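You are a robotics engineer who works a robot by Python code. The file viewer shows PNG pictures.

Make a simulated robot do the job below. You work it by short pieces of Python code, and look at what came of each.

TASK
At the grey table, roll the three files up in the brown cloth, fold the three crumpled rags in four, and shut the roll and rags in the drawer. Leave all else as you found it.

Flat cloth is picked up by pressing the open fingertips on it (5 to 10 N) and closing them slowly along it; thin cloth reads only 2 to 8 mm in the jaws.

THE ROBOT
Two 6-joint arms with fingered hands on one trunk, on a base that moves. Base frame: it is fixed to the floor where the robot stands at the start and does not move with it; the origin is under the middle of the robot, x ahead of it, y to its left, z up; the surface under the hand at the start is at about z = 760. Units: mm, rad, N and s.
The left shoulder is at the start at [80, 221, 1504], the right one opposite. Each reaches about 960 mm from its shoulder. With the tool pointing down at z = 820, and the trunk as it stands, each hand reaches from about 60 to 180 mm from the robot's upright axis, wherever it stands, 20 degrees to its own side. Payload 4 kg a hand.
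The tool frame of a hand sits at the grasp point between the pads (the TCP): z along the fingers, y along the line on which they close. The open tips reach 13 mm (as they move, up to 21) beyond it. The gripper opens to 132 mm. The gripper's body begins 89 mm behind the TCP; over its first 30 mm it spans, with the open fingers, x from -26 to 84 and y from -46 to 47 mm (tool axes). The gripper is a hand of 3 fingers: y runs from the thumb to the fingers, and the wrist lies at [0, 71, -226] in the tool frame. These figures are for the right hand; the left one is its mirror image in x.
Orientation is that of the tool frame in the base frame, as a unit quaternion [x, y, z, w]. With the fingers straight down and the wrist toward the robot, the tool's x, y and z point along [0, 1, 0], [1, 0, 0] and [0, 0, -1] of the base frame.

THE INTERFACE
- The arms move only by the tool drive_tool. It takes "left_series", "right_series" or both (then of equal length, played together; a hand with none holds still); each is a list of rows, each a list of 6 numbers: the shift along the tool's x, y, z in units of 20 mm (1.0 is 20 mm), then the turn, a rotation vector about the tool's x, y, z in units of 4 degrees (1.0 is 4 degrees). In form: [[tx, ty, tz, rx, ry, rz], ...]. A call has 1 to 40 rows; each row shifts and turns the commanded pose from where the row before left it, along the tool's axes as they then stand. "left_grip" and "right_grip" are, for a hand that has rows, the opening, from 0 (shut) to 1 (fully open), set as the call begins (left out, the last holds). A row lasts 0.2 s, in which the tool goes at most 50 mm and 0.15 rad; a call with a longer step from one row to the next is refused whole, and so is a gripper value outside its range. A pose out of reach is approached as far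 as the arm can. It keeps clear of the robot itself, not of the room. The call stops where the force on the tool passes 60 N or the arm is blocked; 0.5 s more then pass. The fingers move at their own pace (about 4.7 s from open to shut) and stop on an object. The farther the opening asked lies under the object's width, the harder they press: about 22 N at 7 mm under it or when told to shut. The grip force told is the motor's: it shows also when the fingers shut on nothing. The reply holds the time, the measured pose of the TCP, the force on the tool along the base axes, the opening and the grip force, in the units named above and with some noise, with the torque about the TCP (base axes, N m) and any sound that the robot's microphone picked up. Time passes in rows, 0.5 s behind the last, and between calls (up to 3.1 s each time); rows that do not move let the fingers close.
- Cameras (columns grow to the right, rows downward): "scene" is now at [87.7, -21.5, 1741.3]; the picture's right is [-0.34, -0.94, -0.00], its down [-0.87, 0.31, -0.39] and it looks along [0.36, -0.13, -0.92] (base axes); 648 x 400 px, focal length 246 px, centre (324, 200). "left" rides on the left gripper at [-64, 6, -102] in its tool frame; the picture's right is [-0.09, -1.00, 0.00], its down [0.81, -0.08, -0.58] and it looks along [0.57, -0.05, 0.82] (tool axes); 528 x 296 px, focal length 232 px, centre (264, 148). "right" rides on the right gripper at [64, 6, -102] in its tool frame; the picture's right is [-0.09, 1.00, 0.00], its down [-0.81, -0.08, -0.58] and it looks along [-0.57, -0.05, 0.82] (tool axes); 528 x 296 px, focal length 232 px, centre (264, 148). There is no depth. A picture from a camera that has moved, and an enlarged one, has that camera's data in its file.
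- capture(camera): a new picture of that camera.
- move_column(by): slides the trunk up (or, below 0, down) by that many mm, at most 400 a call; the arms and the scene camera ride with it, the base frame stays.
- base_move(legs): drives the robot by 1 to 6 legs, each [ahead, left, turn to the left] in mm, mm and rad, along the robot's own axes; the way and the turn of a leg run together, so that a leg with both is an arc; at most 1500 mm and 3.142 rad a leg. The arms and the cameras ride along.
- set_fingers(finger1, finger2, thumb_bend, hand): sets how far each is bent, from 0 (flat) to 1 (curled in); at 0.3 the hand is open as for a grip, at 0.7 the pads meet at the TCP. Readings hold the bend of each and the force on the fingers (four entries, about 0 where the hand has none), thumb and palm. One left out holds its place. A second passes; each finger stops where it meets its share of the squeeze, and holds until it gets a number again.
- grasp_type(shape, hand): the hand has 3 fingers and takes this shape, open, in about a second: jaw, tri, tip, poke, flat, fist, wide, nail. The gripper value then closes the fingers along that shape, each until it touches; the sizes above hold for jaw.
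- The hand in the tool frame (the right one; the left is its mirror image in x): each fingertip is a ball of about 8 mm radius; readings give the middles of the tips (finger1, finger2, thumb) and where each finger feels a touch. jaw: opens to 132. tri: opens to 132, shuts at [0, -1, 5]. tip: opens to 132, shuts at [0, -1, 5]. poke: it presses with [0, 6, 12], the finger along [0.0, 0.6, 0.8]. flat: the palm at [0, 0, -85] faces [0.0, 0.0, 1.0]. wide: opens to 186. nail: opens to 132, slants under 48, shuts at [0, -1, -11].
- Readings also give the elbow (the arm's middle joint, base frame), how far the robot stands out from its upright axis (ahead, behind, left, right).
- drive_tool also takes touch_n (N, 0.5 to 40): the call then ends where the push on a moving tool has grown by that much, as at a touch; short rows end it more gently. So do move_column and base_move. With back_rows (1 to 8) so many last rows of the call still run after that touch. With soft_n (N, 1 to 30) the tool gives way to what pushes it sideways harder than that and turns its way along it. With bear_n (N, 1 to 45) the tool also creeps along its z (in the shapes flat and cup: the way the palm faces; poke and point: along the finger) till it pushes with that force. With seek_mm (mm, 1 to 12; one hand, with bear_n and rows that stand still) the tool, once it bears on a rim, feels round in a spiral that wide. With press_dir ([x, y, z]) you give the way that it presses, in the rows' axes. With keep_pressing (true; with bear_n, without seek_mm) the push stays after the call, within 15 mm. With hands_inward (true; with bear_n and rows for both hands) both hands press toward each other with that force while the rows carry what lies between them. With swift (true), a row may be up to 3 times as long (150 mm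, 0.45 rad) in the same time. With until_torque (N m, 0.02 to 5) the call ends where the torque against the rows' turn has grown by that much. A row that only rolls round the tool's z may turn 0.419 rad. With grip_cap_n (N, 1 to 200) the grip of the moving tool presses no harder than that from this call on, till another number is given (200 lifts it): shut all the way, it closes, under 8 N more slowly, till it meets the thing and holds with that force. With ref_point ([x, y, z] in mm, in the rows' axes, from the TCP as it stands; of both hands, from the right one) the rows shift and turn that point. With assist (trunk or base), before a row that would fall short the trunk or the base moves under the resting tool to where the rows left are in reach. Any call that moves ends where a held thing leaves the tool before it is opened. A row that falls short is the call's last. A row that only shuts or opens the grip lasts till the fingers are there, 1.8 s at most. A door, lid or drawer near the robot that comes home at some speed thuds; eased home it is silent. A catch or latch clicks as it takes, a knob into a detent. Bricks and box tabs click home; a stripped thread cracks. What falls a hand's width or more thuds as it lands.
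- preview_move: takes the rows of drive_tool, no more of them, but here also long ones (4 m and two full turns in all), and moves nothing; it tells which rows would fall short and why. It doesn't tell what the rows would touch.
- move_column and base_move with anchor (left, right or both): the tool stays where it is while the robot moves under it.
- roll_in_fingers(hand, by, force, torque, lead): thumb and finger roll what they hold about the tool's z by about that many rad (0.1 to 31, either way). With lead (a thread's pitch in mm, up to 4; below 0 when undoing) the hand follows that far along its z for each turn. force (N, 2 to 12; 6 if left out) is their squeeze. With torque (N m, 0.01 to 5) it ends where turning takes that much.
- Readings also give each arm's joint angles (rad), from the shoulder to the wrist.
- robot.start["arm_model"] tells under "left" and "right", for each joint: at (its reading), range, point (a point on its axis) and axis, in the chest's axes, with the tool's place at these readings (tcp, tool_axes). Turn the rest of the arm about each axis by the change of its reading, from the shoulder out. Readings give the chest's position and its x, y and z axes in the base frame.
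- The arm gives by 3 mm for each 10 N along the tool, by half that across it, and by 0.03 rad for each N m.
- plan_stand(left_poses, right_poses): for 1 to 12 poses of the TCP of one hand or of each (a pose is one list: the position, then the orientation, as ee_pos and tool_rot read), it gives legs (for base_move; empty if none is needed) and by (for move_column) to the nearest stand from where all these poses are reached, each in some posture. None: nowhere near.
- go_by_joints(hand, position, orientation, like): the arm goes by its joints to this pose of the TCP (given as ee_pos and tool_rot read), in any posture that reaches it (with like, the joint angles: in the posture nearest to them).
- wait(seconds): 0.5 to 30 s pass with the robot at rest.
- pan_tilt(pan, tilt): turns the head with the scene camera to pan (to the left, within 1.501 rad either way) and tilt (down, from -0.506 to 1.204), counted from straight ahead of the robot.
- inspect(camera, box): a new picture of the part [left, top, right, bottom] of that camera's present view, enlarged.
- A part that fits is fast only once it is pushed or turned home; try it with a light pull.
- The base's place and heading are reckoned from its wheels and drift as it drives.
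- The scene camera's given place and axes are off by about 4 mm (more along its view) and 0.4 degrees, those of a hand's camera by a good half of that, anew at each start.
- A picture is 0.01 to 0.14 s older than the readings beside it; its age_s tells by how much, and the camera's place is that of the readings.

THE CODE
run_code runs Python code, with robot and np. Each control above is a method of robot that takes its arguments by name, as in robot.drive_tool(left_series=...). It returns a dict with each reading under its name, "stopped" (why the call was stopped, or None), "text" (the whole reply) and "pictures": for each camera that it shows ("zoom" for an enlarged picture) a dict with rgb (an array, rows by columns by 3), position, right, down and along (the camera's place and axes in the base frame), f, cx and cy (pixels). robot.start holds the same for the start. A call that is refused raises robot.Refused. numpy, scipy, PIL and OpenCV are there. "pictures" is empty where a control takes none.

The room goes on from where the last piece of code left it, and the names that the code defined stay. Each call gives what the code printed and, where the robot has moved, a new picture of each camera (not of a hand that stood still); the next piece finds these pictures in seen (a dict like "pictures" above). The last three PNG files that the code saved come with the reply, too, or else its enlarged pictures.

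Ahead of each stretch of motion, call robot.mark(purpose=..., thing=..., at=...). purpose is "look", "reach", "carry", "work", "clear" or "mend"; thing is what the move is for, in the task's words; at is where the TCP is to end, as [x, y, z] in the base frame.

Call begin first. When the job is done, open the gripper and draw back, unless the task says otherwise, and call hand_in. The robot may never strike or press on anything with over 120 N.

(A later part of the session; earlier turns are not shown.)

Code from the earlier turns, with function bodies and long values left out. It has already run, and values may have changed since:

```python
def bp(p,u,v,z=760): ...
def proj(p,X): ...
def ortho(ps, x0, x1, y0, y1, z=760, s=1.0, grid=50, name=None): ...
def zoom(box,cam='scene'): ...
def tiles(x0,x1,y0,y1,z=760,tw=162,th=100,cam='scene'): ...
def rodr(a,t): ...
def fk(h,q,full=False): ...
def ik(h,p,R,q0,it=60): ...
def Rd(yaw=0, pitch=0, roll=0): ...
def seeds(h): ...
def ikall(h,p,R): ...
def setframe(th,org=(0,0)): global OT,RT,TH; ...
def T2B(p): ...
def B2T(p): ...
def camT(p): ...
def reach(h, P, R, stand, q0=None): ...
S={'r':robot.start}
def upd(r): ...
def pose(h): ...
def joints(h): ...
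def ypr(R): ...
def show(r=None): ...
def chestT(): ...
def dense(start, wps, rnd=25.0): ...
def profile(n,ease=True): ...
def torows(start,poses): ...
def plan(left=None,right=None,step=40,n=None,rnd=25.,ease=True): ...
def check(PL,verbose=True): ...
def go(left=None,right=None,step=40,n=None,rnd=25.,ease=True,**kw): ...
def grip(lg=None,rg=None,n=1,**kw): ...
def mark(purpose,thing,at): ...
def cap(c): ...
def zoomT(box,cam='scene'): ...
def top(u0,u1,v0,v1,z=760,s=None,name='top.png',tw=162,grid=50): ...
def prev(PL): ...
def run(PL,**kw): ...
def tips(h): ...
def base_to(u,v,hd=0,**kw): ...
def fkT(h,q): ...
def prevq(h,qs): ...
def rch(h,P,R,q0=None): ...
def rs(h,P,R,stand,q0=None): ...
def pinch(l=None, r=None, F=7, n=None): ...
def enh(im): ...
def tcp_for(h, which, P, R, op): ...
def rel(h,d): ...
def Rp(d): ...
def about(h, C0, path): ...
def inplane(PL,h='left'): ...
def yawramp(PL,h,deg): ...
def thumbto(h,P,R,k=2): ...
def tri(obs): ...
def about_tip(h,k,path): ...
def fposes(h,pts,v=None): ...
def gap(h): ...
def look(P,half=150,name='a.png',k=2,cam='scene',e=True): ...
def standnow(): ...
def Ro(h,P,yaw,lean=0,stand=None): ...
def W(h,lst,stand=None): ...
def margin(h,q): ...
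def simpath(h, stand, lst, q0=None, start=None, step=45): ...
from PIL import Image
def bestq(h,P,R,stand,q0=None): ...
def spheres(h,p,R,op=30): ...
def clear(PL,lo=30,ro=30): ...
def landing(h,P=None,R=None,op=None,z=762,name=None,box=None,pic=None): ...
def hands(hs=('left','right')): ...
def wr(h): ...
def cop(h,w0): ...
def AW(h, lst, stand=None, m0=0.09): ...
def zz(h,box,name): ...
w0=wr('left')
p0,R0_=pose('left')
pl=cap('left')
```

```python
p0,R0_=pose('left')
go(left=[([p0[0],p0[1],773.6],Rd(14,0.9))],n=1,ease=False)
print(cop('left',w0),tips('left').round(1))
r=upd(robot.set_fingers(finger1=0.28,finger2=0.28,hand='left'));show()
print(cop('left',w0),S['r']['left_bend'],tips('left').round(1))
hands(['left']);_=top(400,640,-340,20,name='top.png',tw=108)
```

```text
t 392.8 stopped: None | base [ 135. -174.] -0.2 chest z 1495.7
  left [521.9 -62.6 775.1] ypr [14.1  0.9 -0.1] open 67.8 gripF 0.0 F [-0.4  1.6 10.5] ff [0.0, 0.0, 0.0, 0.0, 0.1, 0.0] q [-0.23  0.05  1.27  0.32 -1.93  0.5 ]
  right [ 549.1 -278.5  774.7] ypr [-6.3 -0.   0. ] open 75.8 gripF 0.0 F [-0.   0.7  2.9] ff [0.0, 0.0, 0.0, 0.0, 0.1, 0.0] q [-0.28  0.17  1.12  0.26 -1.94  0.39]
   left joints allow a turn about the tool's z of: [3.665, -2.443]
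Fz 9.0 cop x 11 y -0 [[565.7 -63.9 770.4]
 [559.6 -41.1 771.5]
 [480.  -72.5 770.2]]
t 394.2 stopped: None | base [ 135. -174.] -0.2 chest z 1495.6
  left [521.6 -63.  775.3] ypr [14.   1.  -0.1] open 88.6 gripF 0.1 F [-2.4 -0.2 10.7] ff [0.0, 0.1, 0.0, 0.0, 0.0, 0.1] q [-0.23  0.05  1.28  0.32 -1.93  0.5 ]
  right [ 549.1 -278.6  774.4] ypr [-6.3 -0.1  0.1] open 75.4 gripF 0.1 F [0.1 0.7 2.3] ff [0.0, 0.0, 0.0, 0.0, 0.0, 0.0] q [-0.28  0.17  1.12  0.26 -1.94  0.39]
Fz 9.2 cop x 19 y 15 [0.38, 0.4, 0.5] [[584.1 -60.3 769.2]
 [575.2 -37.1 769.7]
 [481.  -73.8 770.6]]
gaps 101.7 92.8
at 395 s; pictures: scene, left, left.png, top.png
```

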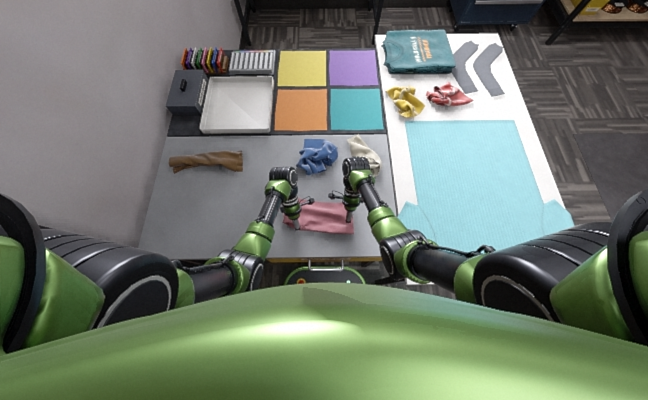

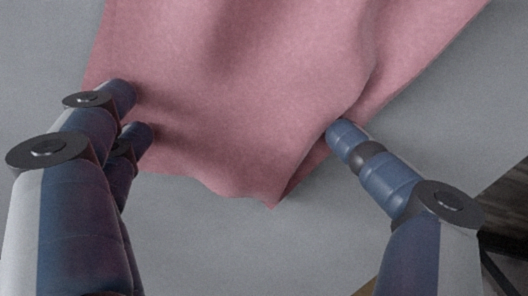

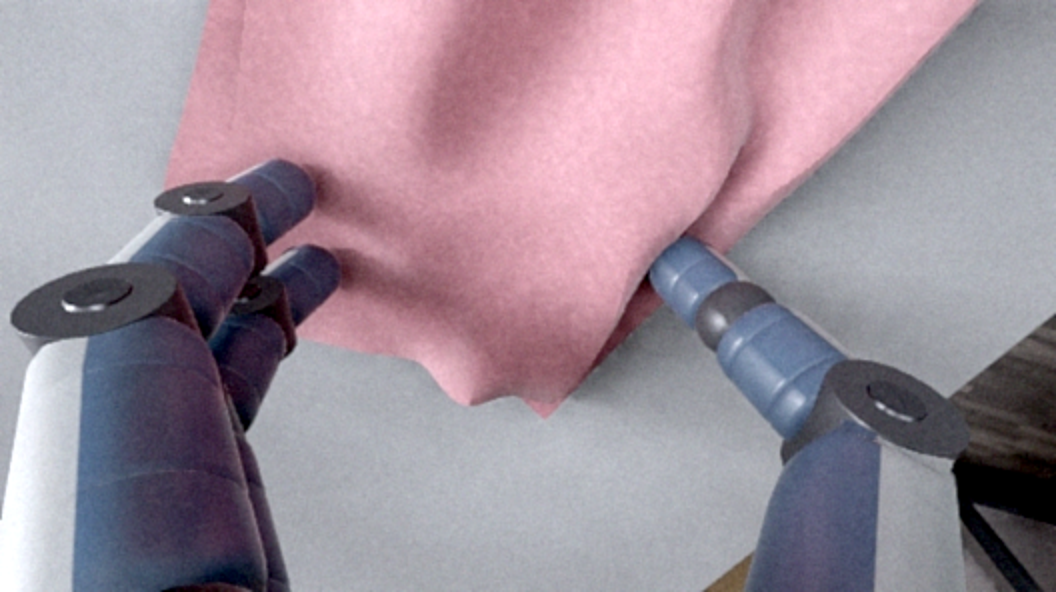

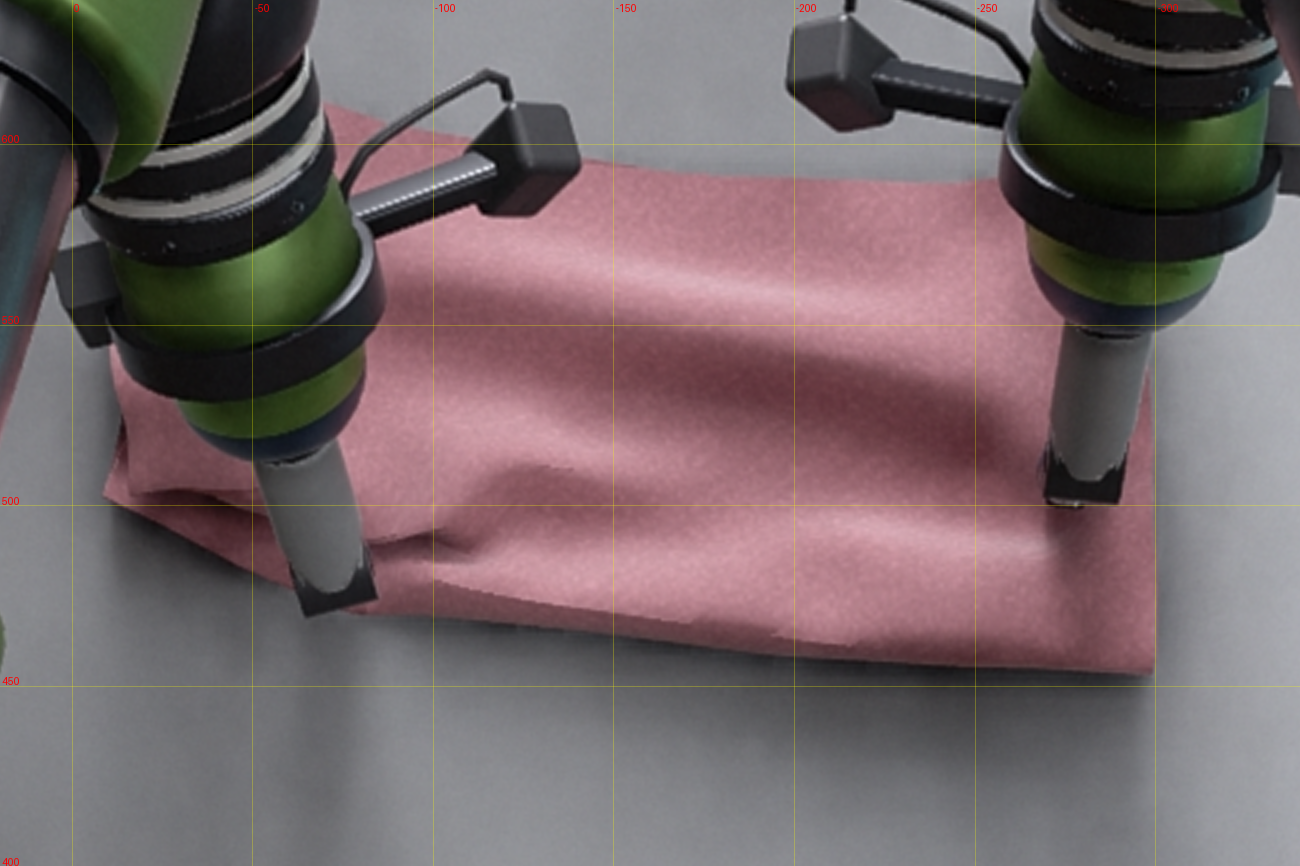

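```python
print(S['r']['left_bend'])
mark('reach','pink rag',[560,-30,825])
PL=plan(left=AW('left',[(526,-60,797,18,3),(556,-15,825,80,3)]),right=AW('right',[(549,-280,797,-8,3),(530,-410,850,-45,3)]),step=36,rnd=12)
print(clear(PL,90,76).min())
run(PL,lg=90)
hands(['left']);_=top(420,660,-340,20,name='top.png',tw=108)
```

```text
[0.38, 0.4, 0.5]
l (526, -60, 797, 18) lean 7.0 m 0.11 | l (556, -15, 825, 80) lean 3.0 m 0.29 | 
r (549, -280, 797, -8) lean 9.0 m 0.11 | r (530, -410, 850, -45) lean 15.0 m 0.11 | 
46
t 398.0 stopped: None | base [ 135. -174.] -0.2 chest z 1495.6
  left [557.2 -14.6 821.7] ypr [79.8  0.  -2.7] open 89.7 gripF 0.0 F [0.8 1.7 1.3] ff [0.0, 0.0, 0.0, 0.0, 0.0, 0.1] q [ 0.04 -0.09  1.56  0.69 -1.6   1.31]
  right [ 530.2 -409.8  849.3] ypr [-45.7  10.9  10.3] open 77.3 gripF 0.1 F [-1.1 -1.8 -1.2] ff [0.0, 0.0, 0.1, 0.0, 0.0, 0.0] q [ 0.19 -0.19  1.76  0.43 -1.9   0.6 ]
   left joints allow a turn about the tool's z of: [0.873, -1.396] | right joints allow a turn about the tool's z of: [2.094, -3.665]
gaps 108.5 92.2
at 398 s; pictures: scene, right, left, left.png, top.png
```

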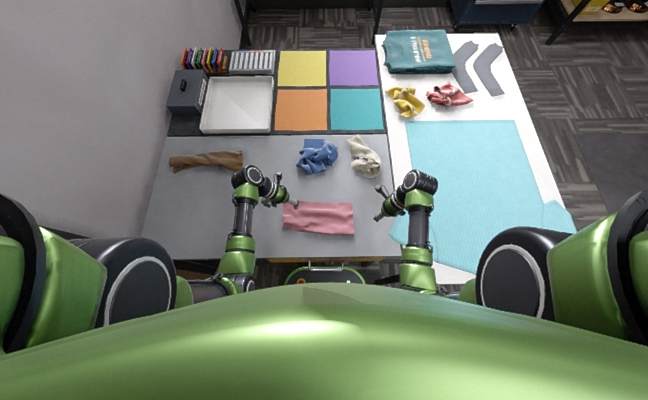

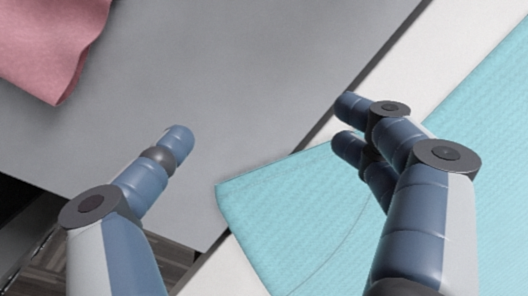

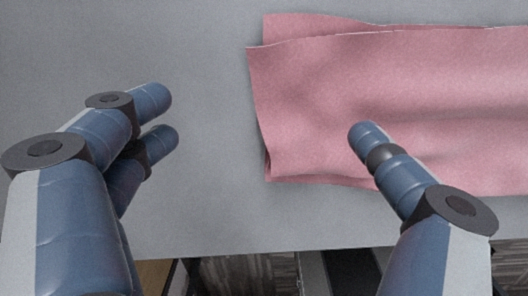

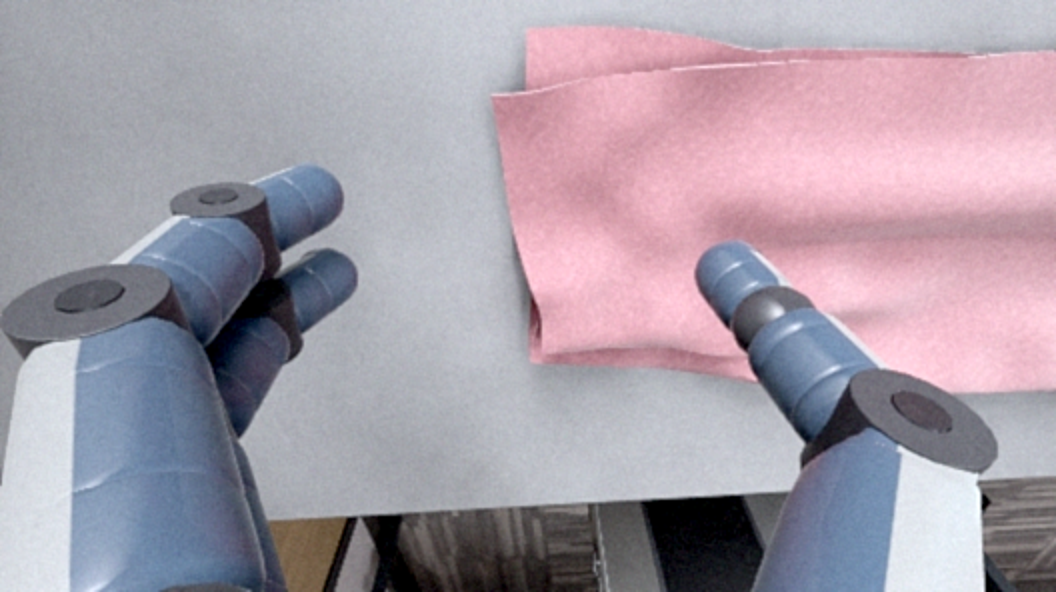

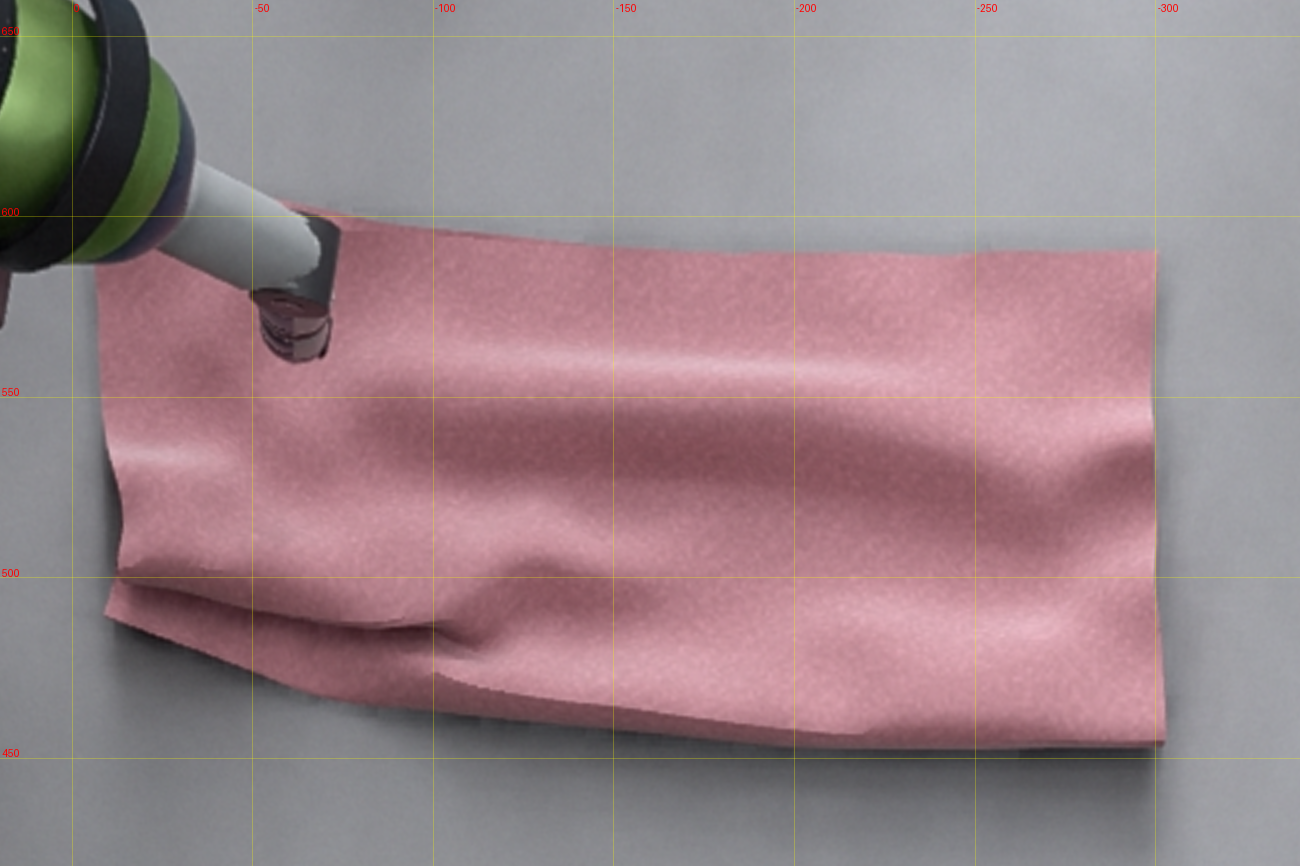

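```python
pl=S['left_pic']
for n,px in [('C',(527,30)),('B',(493,95)),('fold',(531,361)),('mid',(515,235))]: print(n,bp(pl,px[0]/2,px[1]/2,763).round(),bp(pl,px[0]/2,px[1]/2,770).round())
pl=landing('left',P=[548,-46,775],R=Rd(88),op=36,pic=pl)
```

```text
C [608. -19. 763.] [608. -19. 770.]
B [591.  -6. 763.] [592.  -7. 770.]
fold [476.  -9. 763.] [482. -10. 770.]
mid [540.  -8. 763.] [543.  -9. 770.]
at 398 s; pictures: left.png
```

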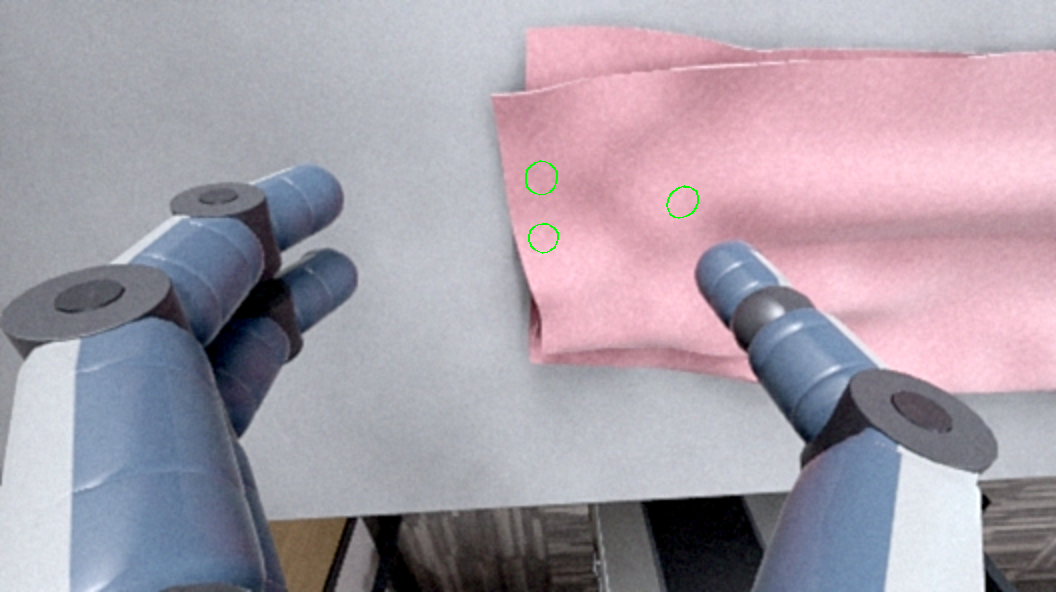

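```python
mark('reach','pink rag',[544,-48,776])
go(left=[([546,-44,800],Rd(85,0)),([544,-48,786],Rd(85))],step=12,rnd=8,lg=36,hold=3)
print(gap('left'))
w0=wr('left')
go(left=[([544,-48,776],Rd(85))],step=6)
mark('work','pink rag',[544,-48,775])
pinch(l=36,F=7)
print(S['r']['left_fingertips']);hands(['left']);_=top(420,660,-340,20,name='top.png',tw=108)
```

```text
t 400.1 stopped: None | base [ 135. -174.] -0.2 chest z 1495.6
  left [543.8 -47.7 785.9] ypr [85.1 -0.1 -0. ] open 35.5 gripF 0.1 F [0.6 2.  1.7] ff [0.0, 0.0, 0.1, 0.0, 0.0, 0.0] q [-0.05 -0.09  1.45  0.71 -1.43  1.42]
  right [ 530.1 -409.9  849.3] ypr [-45.7  11.   10.3] open 77.3 gripF 0.1 F [-0.5 -1.8 -1. ] ff [0.0, 0.1, 0.0, 0.1, 0.1, 0.1] q [ 0.19 -0.19  1.76  0.42 -1.9   0.6 ]
   left joints allow a turn about the tool's z of: [1.396, -1.222]
53.8
t 400.9 stopped: None | base [ 135. -174.] -0.2 chest z 1495.6
  left [543.9 -47.9 776.7] ypr [85.1 -0.1  0.1] open 35.7 gripF 0.0 F [0.6 1.5 3.8] ff [0.0, 0.1, 0.1, 0.0, 0.0, 0.1] q [-0.06 -0.08  1.42  0.71 -1.41  1.4 ]
  right [ 530.  -409.9  849.3] ypr [-45.7  11.   10.3] open 77.3 gripF 0.1 F [-0.7 -2.2 -1.1] ff [0.0, 0.0, 0.0, 0.0, 0.0, 0.0] q [ 0.19 -0.19  1.76  0.42 -1.9   0.6 ]
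   left joints allow a turn about the tool's z of: [4.712, -1.222]
t 401.6 stopped: None | base [ 135. -174.] -0.2 chest z 1495.6
  left [543.9 -47.9 776.3] ypr [85.1 -0.   0. ] open 35.9 gripF 0.3 F [0.5 1.6 5.5] ff [0.0, 0.1, 0.1, 0.1, 0.0, 0.1] q [-0.06 -0.08  1.42  0.71 -1.41  1.4 ]
  right [ 529.9 -409.9  849.3] ypr [-45.7  11.   10.3] open 77.3 gripF 0.0 F [-0.8 -1.8 -1.1] ff [0.0, 0.0, 0.0, 0.0, 0.1, 0.1] q [ 0.19 -0.19  1.76  0.42 -1.9   0.6 ]
   left joints allow a turn about the tool's z of: [4.712, -1.222]
t 404.1 stopped: None | base [ 135. -174.] -0.2 chest z 1495.5
  left [544.3 -48.1 776.6] ypr [85.1  0.1 -0.1] open 0.0 gripF 21.9 F [1.7 2.4 5.5] ff [0.0, 0.0, 0.0, 0.0, 0.1, 0.0] q [-0.06 -0.08  1.42  0.71 -1.4   1.4 ]
  right [ 530.1 -410.   849.2] ypr [-45.7  11.   10.3] open 77.3 gripF 0.0 F [-1.3 -2.  -1.2] ff [0.1, 0.0, 0.0, 0.0, 0.0, 0.0] q [ 0.19 -0.19  1.76  0.43 -1.9   0.6 ]
   left joints allow a turn about the tool's z of: [4.712, -1.222]
[[-12.1, 6.5, 5.5], [12.0, 5.9, 5.6], [-0.2, -5.9, 3.8]]
gaps 12.1 92.2
at 404 s; pictures: scene, left, left.png, top.png
```

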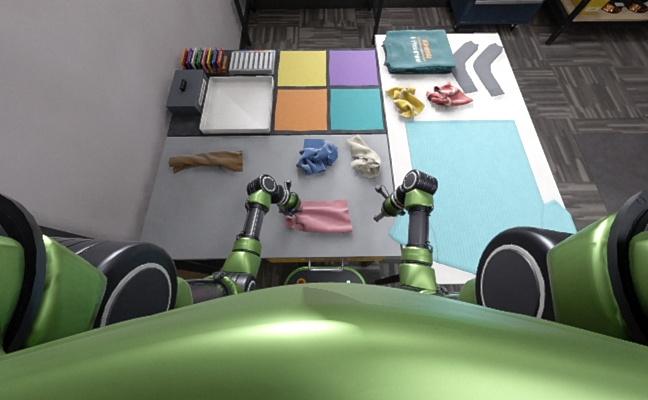

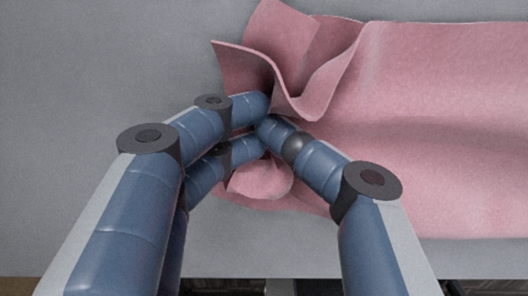

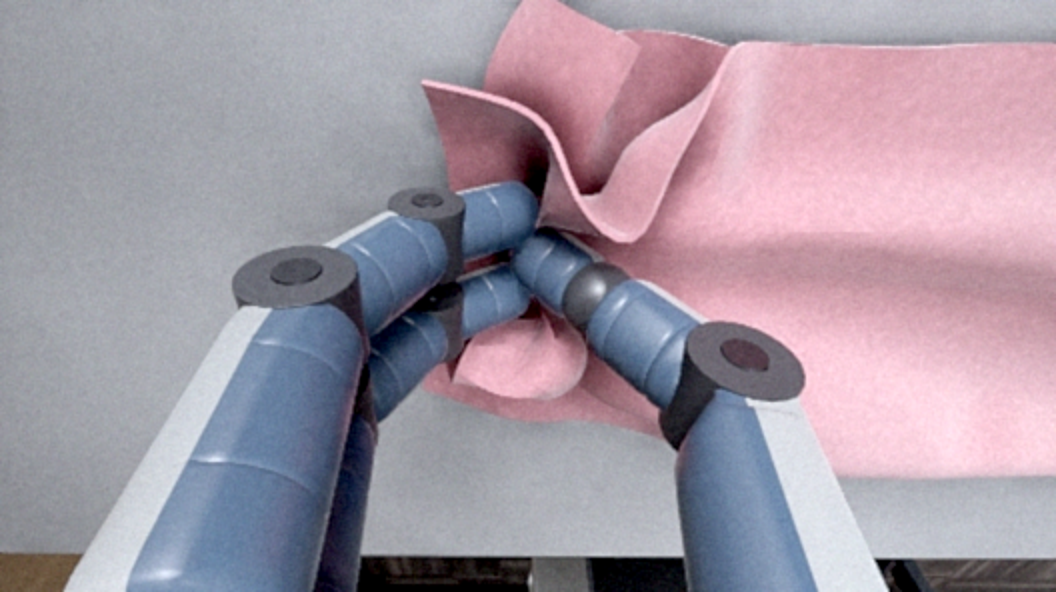

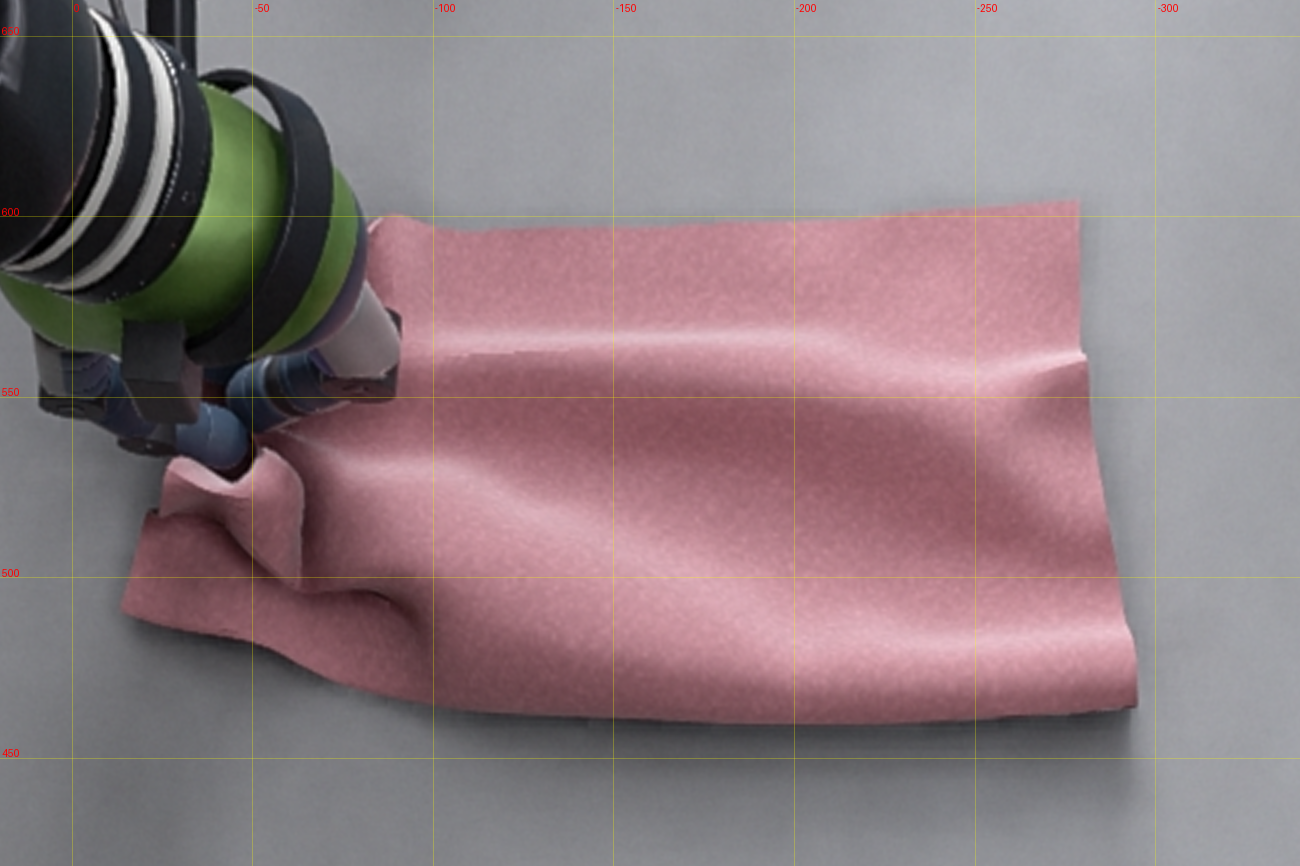

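```python
mark('work','pink rag',[541,-130,858])
go(left=AW('left',[(544,-56,810,87),(543,-85,845,90),(541,-130,860,92)]),step=22,rnd=20)
hands(['left']);zs=look([530,-130,810],110,'a.png');pr=cap('right');Image.fromarray(enh(pr['rgb'])).resize((1056,592),Image.BICUBIC).save('right.png')
```

```text
l (544, -56, 810, 87) lean 0.0 m 0.28 | l (543, -85, 845, 90) lean 0.0 m 0.26 | l (541, -130, 860, 92) lean 0.0 m 0.27 | 
t 406.3 stopped: None | base [ 135. -174.] -0.2 chest z 1495.6
  left [ 540.4 -129.7  858.4] ypr [91.7  0.1  0.2] open 0.0 gripF 21.9 F [1.2 2.1 2.1] ff [0.0, 0.0, 0.0, 0.0, 0.0, 0.0] q [-0.3  -0.12  1.7   0.67 -1.37  1.84]
  right [ 530.1 -410.   849.3] ypr [-45.7  11.   10.3] open 77.3 gripF 0.1 F [-1.2 -2.4 -1.2] ff [0.0, 0.1, 0.1, 0.1, 0.1, 0.0] q [ 0.19 -0.19  1.76  0.43 -1.9   0.6 ]
   left joints allow a turn about the tool's z of: [1.047, -0.873]
gaps 9.8 92.2
at 406 s; pictures: scene, left, left.png, a.png, right.png
```

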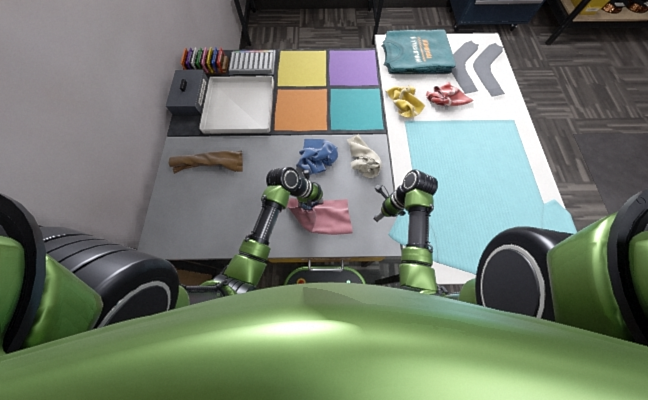

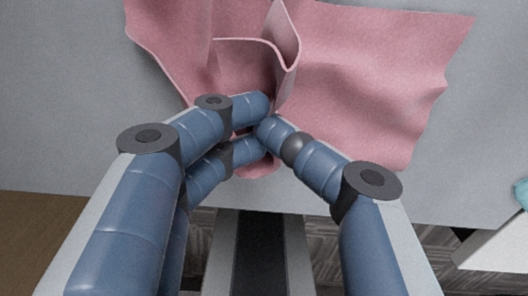

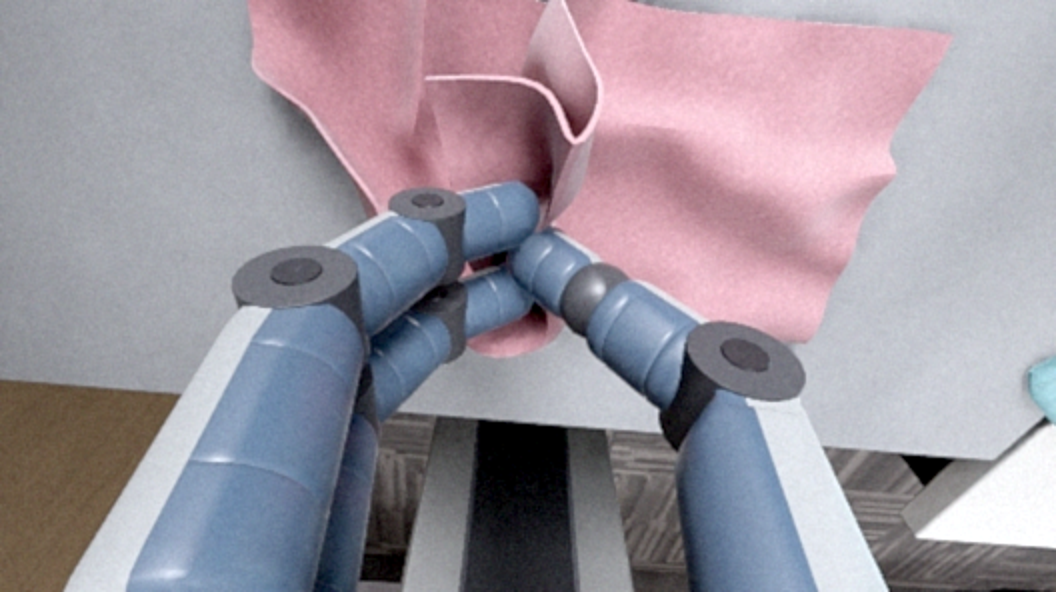

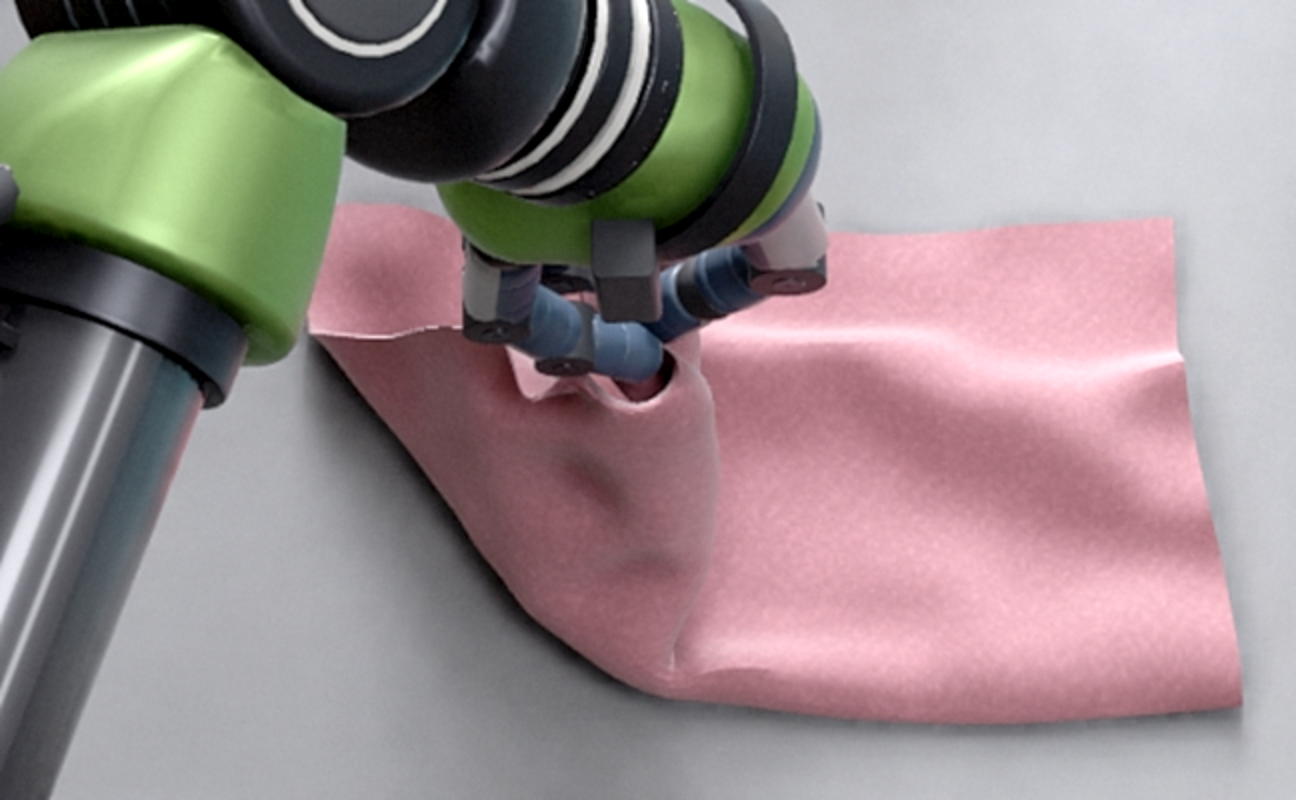

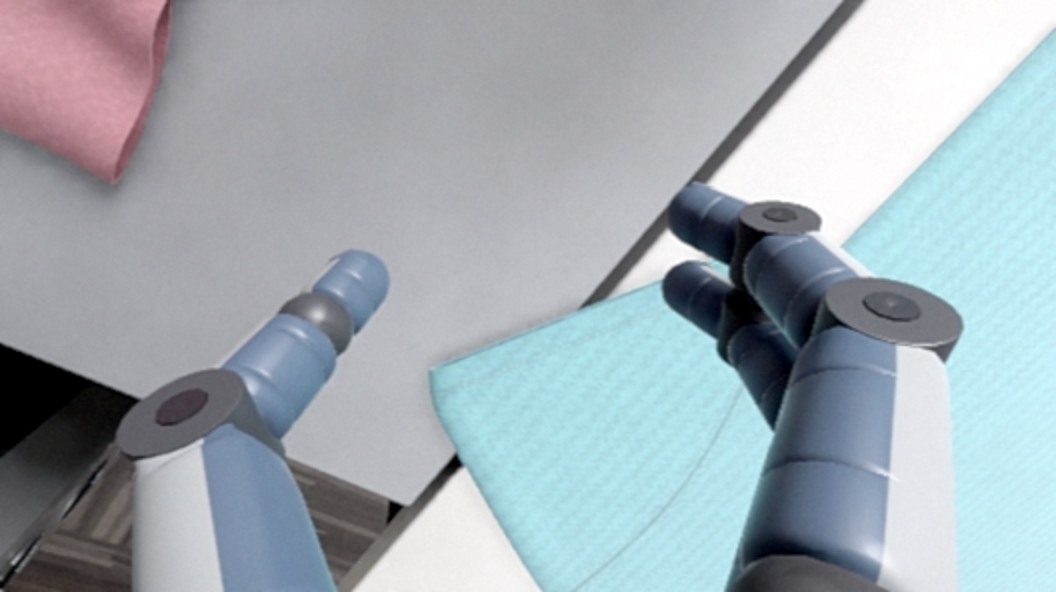

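```python
mark('mend','pink rag',[544,-48,777])
go(left=AW('left',[(543,-85,845,90),(544,-55,810,87),(544,-46,790,85),(544,-48,777,85)]),step=22,rnd=15)
hands(['left'])
grip(lg=36,n=2,bear_n=4)
hands(['left']);_=top(420,660,-340,20,name='top.png',tw=108)
```

```text
l (543, -85, 845, 90) lean 0.0 m 0.25 | l (544, -55, 810, 87) lean 0.0 m 0.27 | l (544, -46, 790, 85) lean 0.0 m 0.29 | l (544, -48, 777, 85) lean 0.0 m 0.31 | 
t 408.5 stopped: None | base [ 135. -174.] -0.2 chest z 1495.6
  left [543.9 -48.  777.5] ypr [85.4 -0.2  0.1] open 0.0 gripF 22.0 F [0.8 1.9 3.2] ff [0.0, 0.0, 0.1, 0.1, 0.1, 0.1] q [-0.06 -0.08  1.42  0.71 -1.41  1.4 ]
  right [ 530.1 -409.9  849.3] ypr [-45.7  11.   10.3] open 77.3 gripF 0.0 F [-1.4 -2.5 -0.8] ff [0.1, 0.0, 0.0, 0.1, 0.1, 0.1] q [ 0.19 -0.19  1.76  0.42 -1.9   0.6 ]
   left joints allow a turn about the tool's z of: [4.712, -1.222]
gaps 9.8 92.2
t 409.7 stopped: None | base [ 135. -174.] -0.2 chest z 1495.6
  left [543.6 -48.1 777.1] ypr [85.4 -0.1 -0. ] open 35.5 gripF 0.1 F [1.1 1.9 2.5] ff [0.0, 0.0, 0.0, 0.0, 0.0, 0.0] q [-0.06 -0.08  1.42  0.71 -1.41  1.4 ]
  right [ 530.1 -409.9  849.3] ypr [-45.7  11.   10.3] open 77.3 gripF 0.1 F [-1.4 -2.8 -0.7] ff [0.1, 0.1, 0.0, 0.0, 0.0, 0.1] q [ 0.19 -0.19  1.76  0.42 -1.9   0.6 ]
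   left joints allow a turn about the tool's z of: [4.712, -1.222]
gaps 53.0 92.2
at 410 s; pictures: scene, left, left.png, top.png
```

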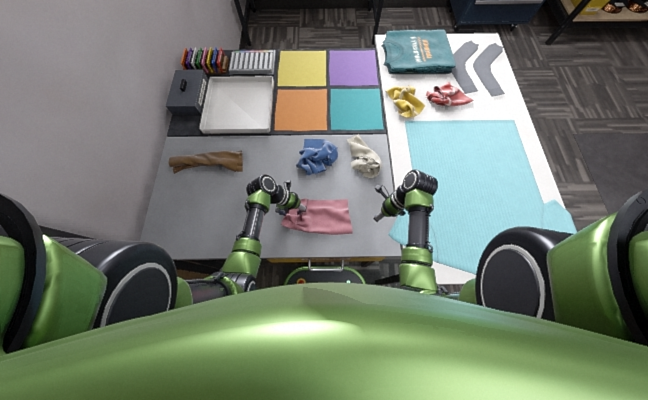

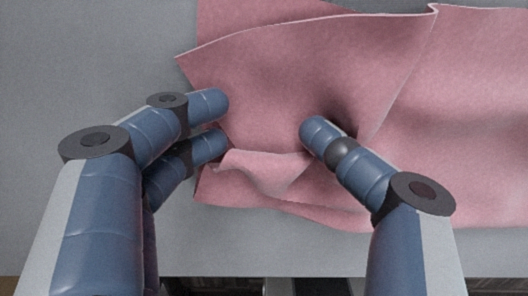

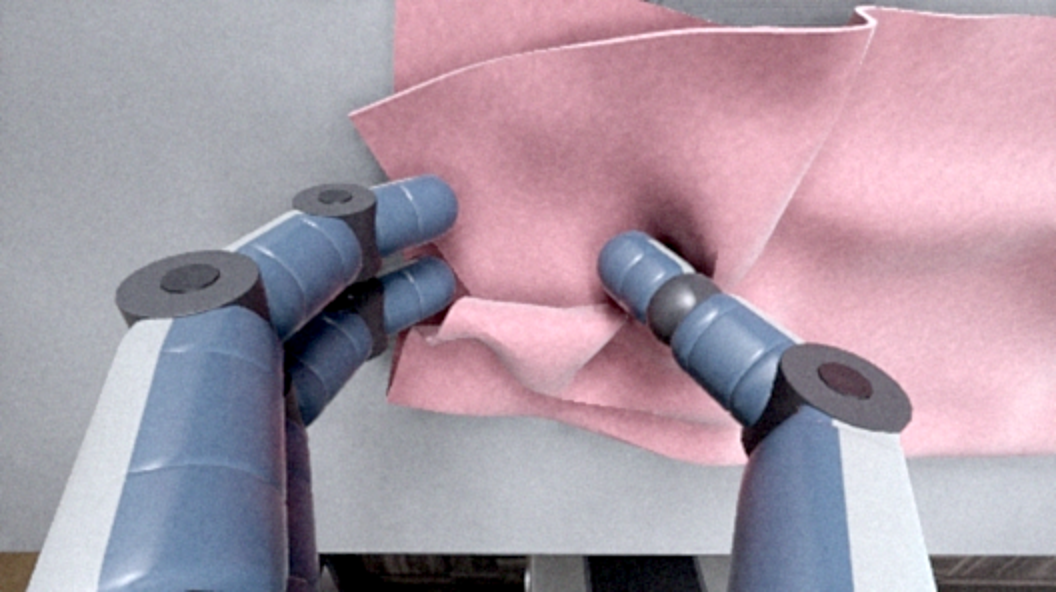

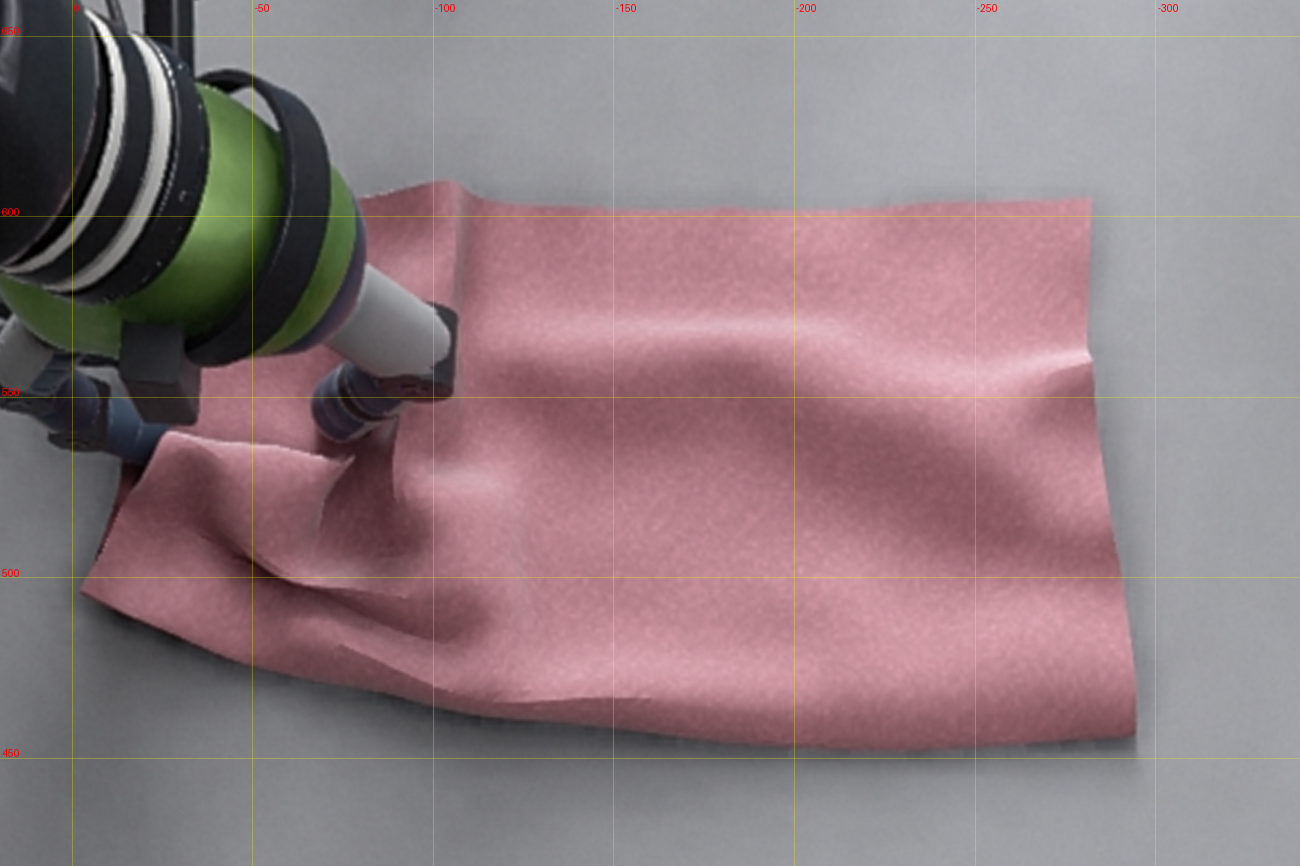

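```python
pl=S['left_pic']
_=ortho([pl],470,630,-140,20,763,5.5,20,'top2.png');Image.fromarray(enh(np.array(Image.open('top2.png')))).save('top2.png')
print('B',bp(pl,175,57.5,763).round(),bp(pl,175,57.5,780).round())
zr=zz('right',[0,0,160,110],'zr.png')
```

```text
B [578.  -5. 763.] [582. -11. 780.]
at 410 s; pictures: top2.png, zr.png
```

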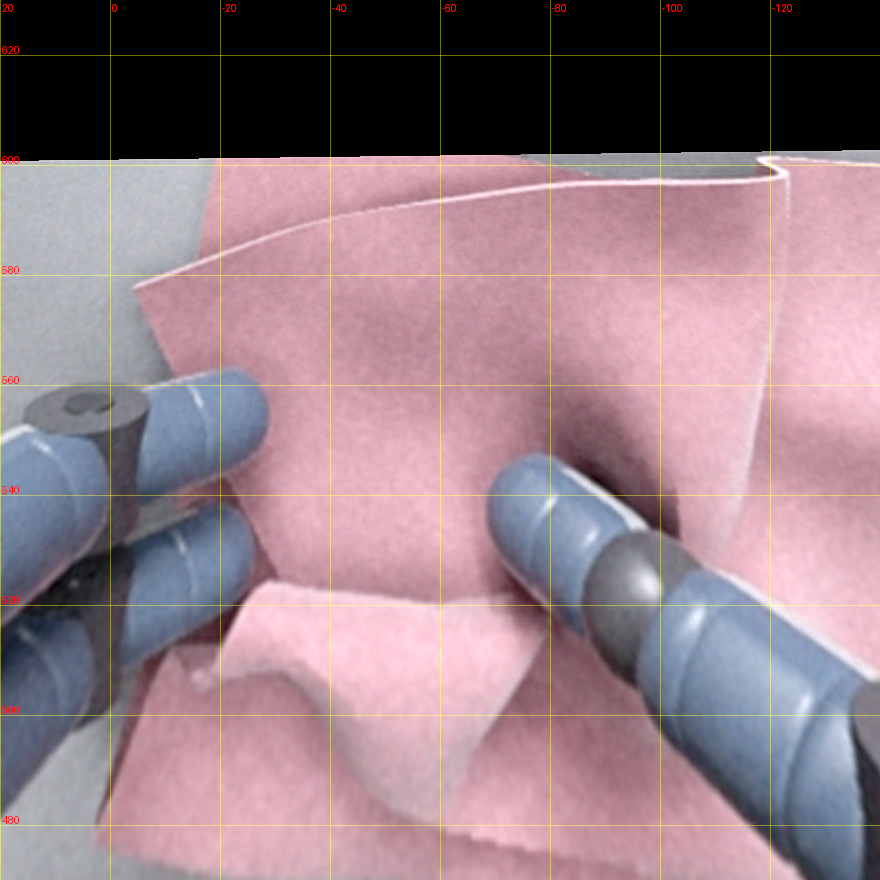

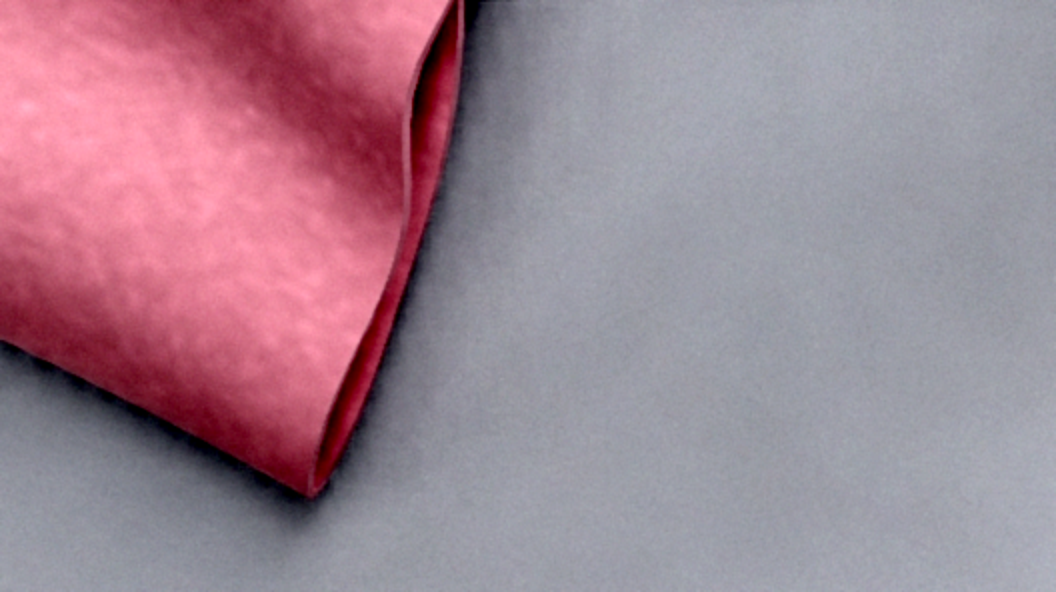

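```python
mark('mend','pink rag',[526,-36,775])
PL=plan(left=AW('left',[(542,-46,800,75),(528,-37,803,15),(526,-36,786,3,1)],m0=0.05),right=AW('right',[(528,-330,838,-70),(524,-250,820,-85)]),step=36,rnd=10)
print(clear(PL,64,48).min())
run(PL,lg=63,rg=48)
w0=wr('left')
go(left=[([526,-36,778],Rd(2,1.1)),([526,-36,773.9],Rd(2,1.1))],n=3,rnd=2,hold=2)
print(cop('left',w0),tips('left').round(1));hands()
```

```text
l (542, -46, 800, 75) lean 0.0 m 0.31 | l (528, -37, 803, 15) lean 8.0 m 0.07 | l (526, -36, 786, 3) lean 7.0 m 0.07 | 
r (528, -330, 838, -70) lean 0.0 m 0.26 | r (524, -250, 820, -85) lean 0.0 m 0.36 | 
65
t 413.3 stopped: None | base [ 135. -174.] -0.2 chest z 1495.6
  left [526.2 -36.1 785.2] ypr [ 3.   6.9 -2. ] open 63.0 gripF 0.1 F [0.1 0.7 1.5] ff [0.0, 0.0, 0.1, 0.0, 0.1, 0.0] q [-0.19 -0.03  1.41  0.17 -1.93  0.25]
  right [ 523.1 -249.8  819.8] ypr [-84.8   0.1   0.2] open 47.5 gripF 0.1 F [-1.5 -3.7 -2.3] ff [0.0, 0.1, 0.0, 0.0, 0.1, 0.0] q [-0.25 -0.14  1.61  0.7  -1.39  1.62]
   left joints allow a turn about the tool's z of: [3.316, -2.618] | right joints allow a turn about the tool's z of: [1.047, -1.047]
t 414.4 stopped: None | base [ 135. -174.] -0.2 chest z 1495.7
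  left [526.  -35.7 775.4] ypr [ 1.7  1.1 -0. ] open 63.0 gripF 0.1 F [0.  0.4 4.6] ff [0.0, 0.0, 0.0, 0.1, 0.1, 0.1] q [-0.2   0.06  1.26  0.16 -1.98  0.24]
  right [ 523.1 -249.9  819.9] ypr [-84.8   0.1   0.2] open 47.5 gripF 0.0 F [-1.9 -3.4 -2.1] ff [0.1, 0.0, 0.1, 0.0, 0.0, 0.0] q [-0.25 -0.14  1.61  0.7  -1.39  1.62]
   left joints allow a turn about the tool's z of: [3.316, -2.793]
Fz 3.1 cop x 14 y 41 [[566.1 -46.8 770.9]
 [565.  -22.8 771.3]
 [485.6 -36.9 771.4]]
gaps 79.9 64.5
at 414 s; pictures: scene, right, left, left.png, right.png
```

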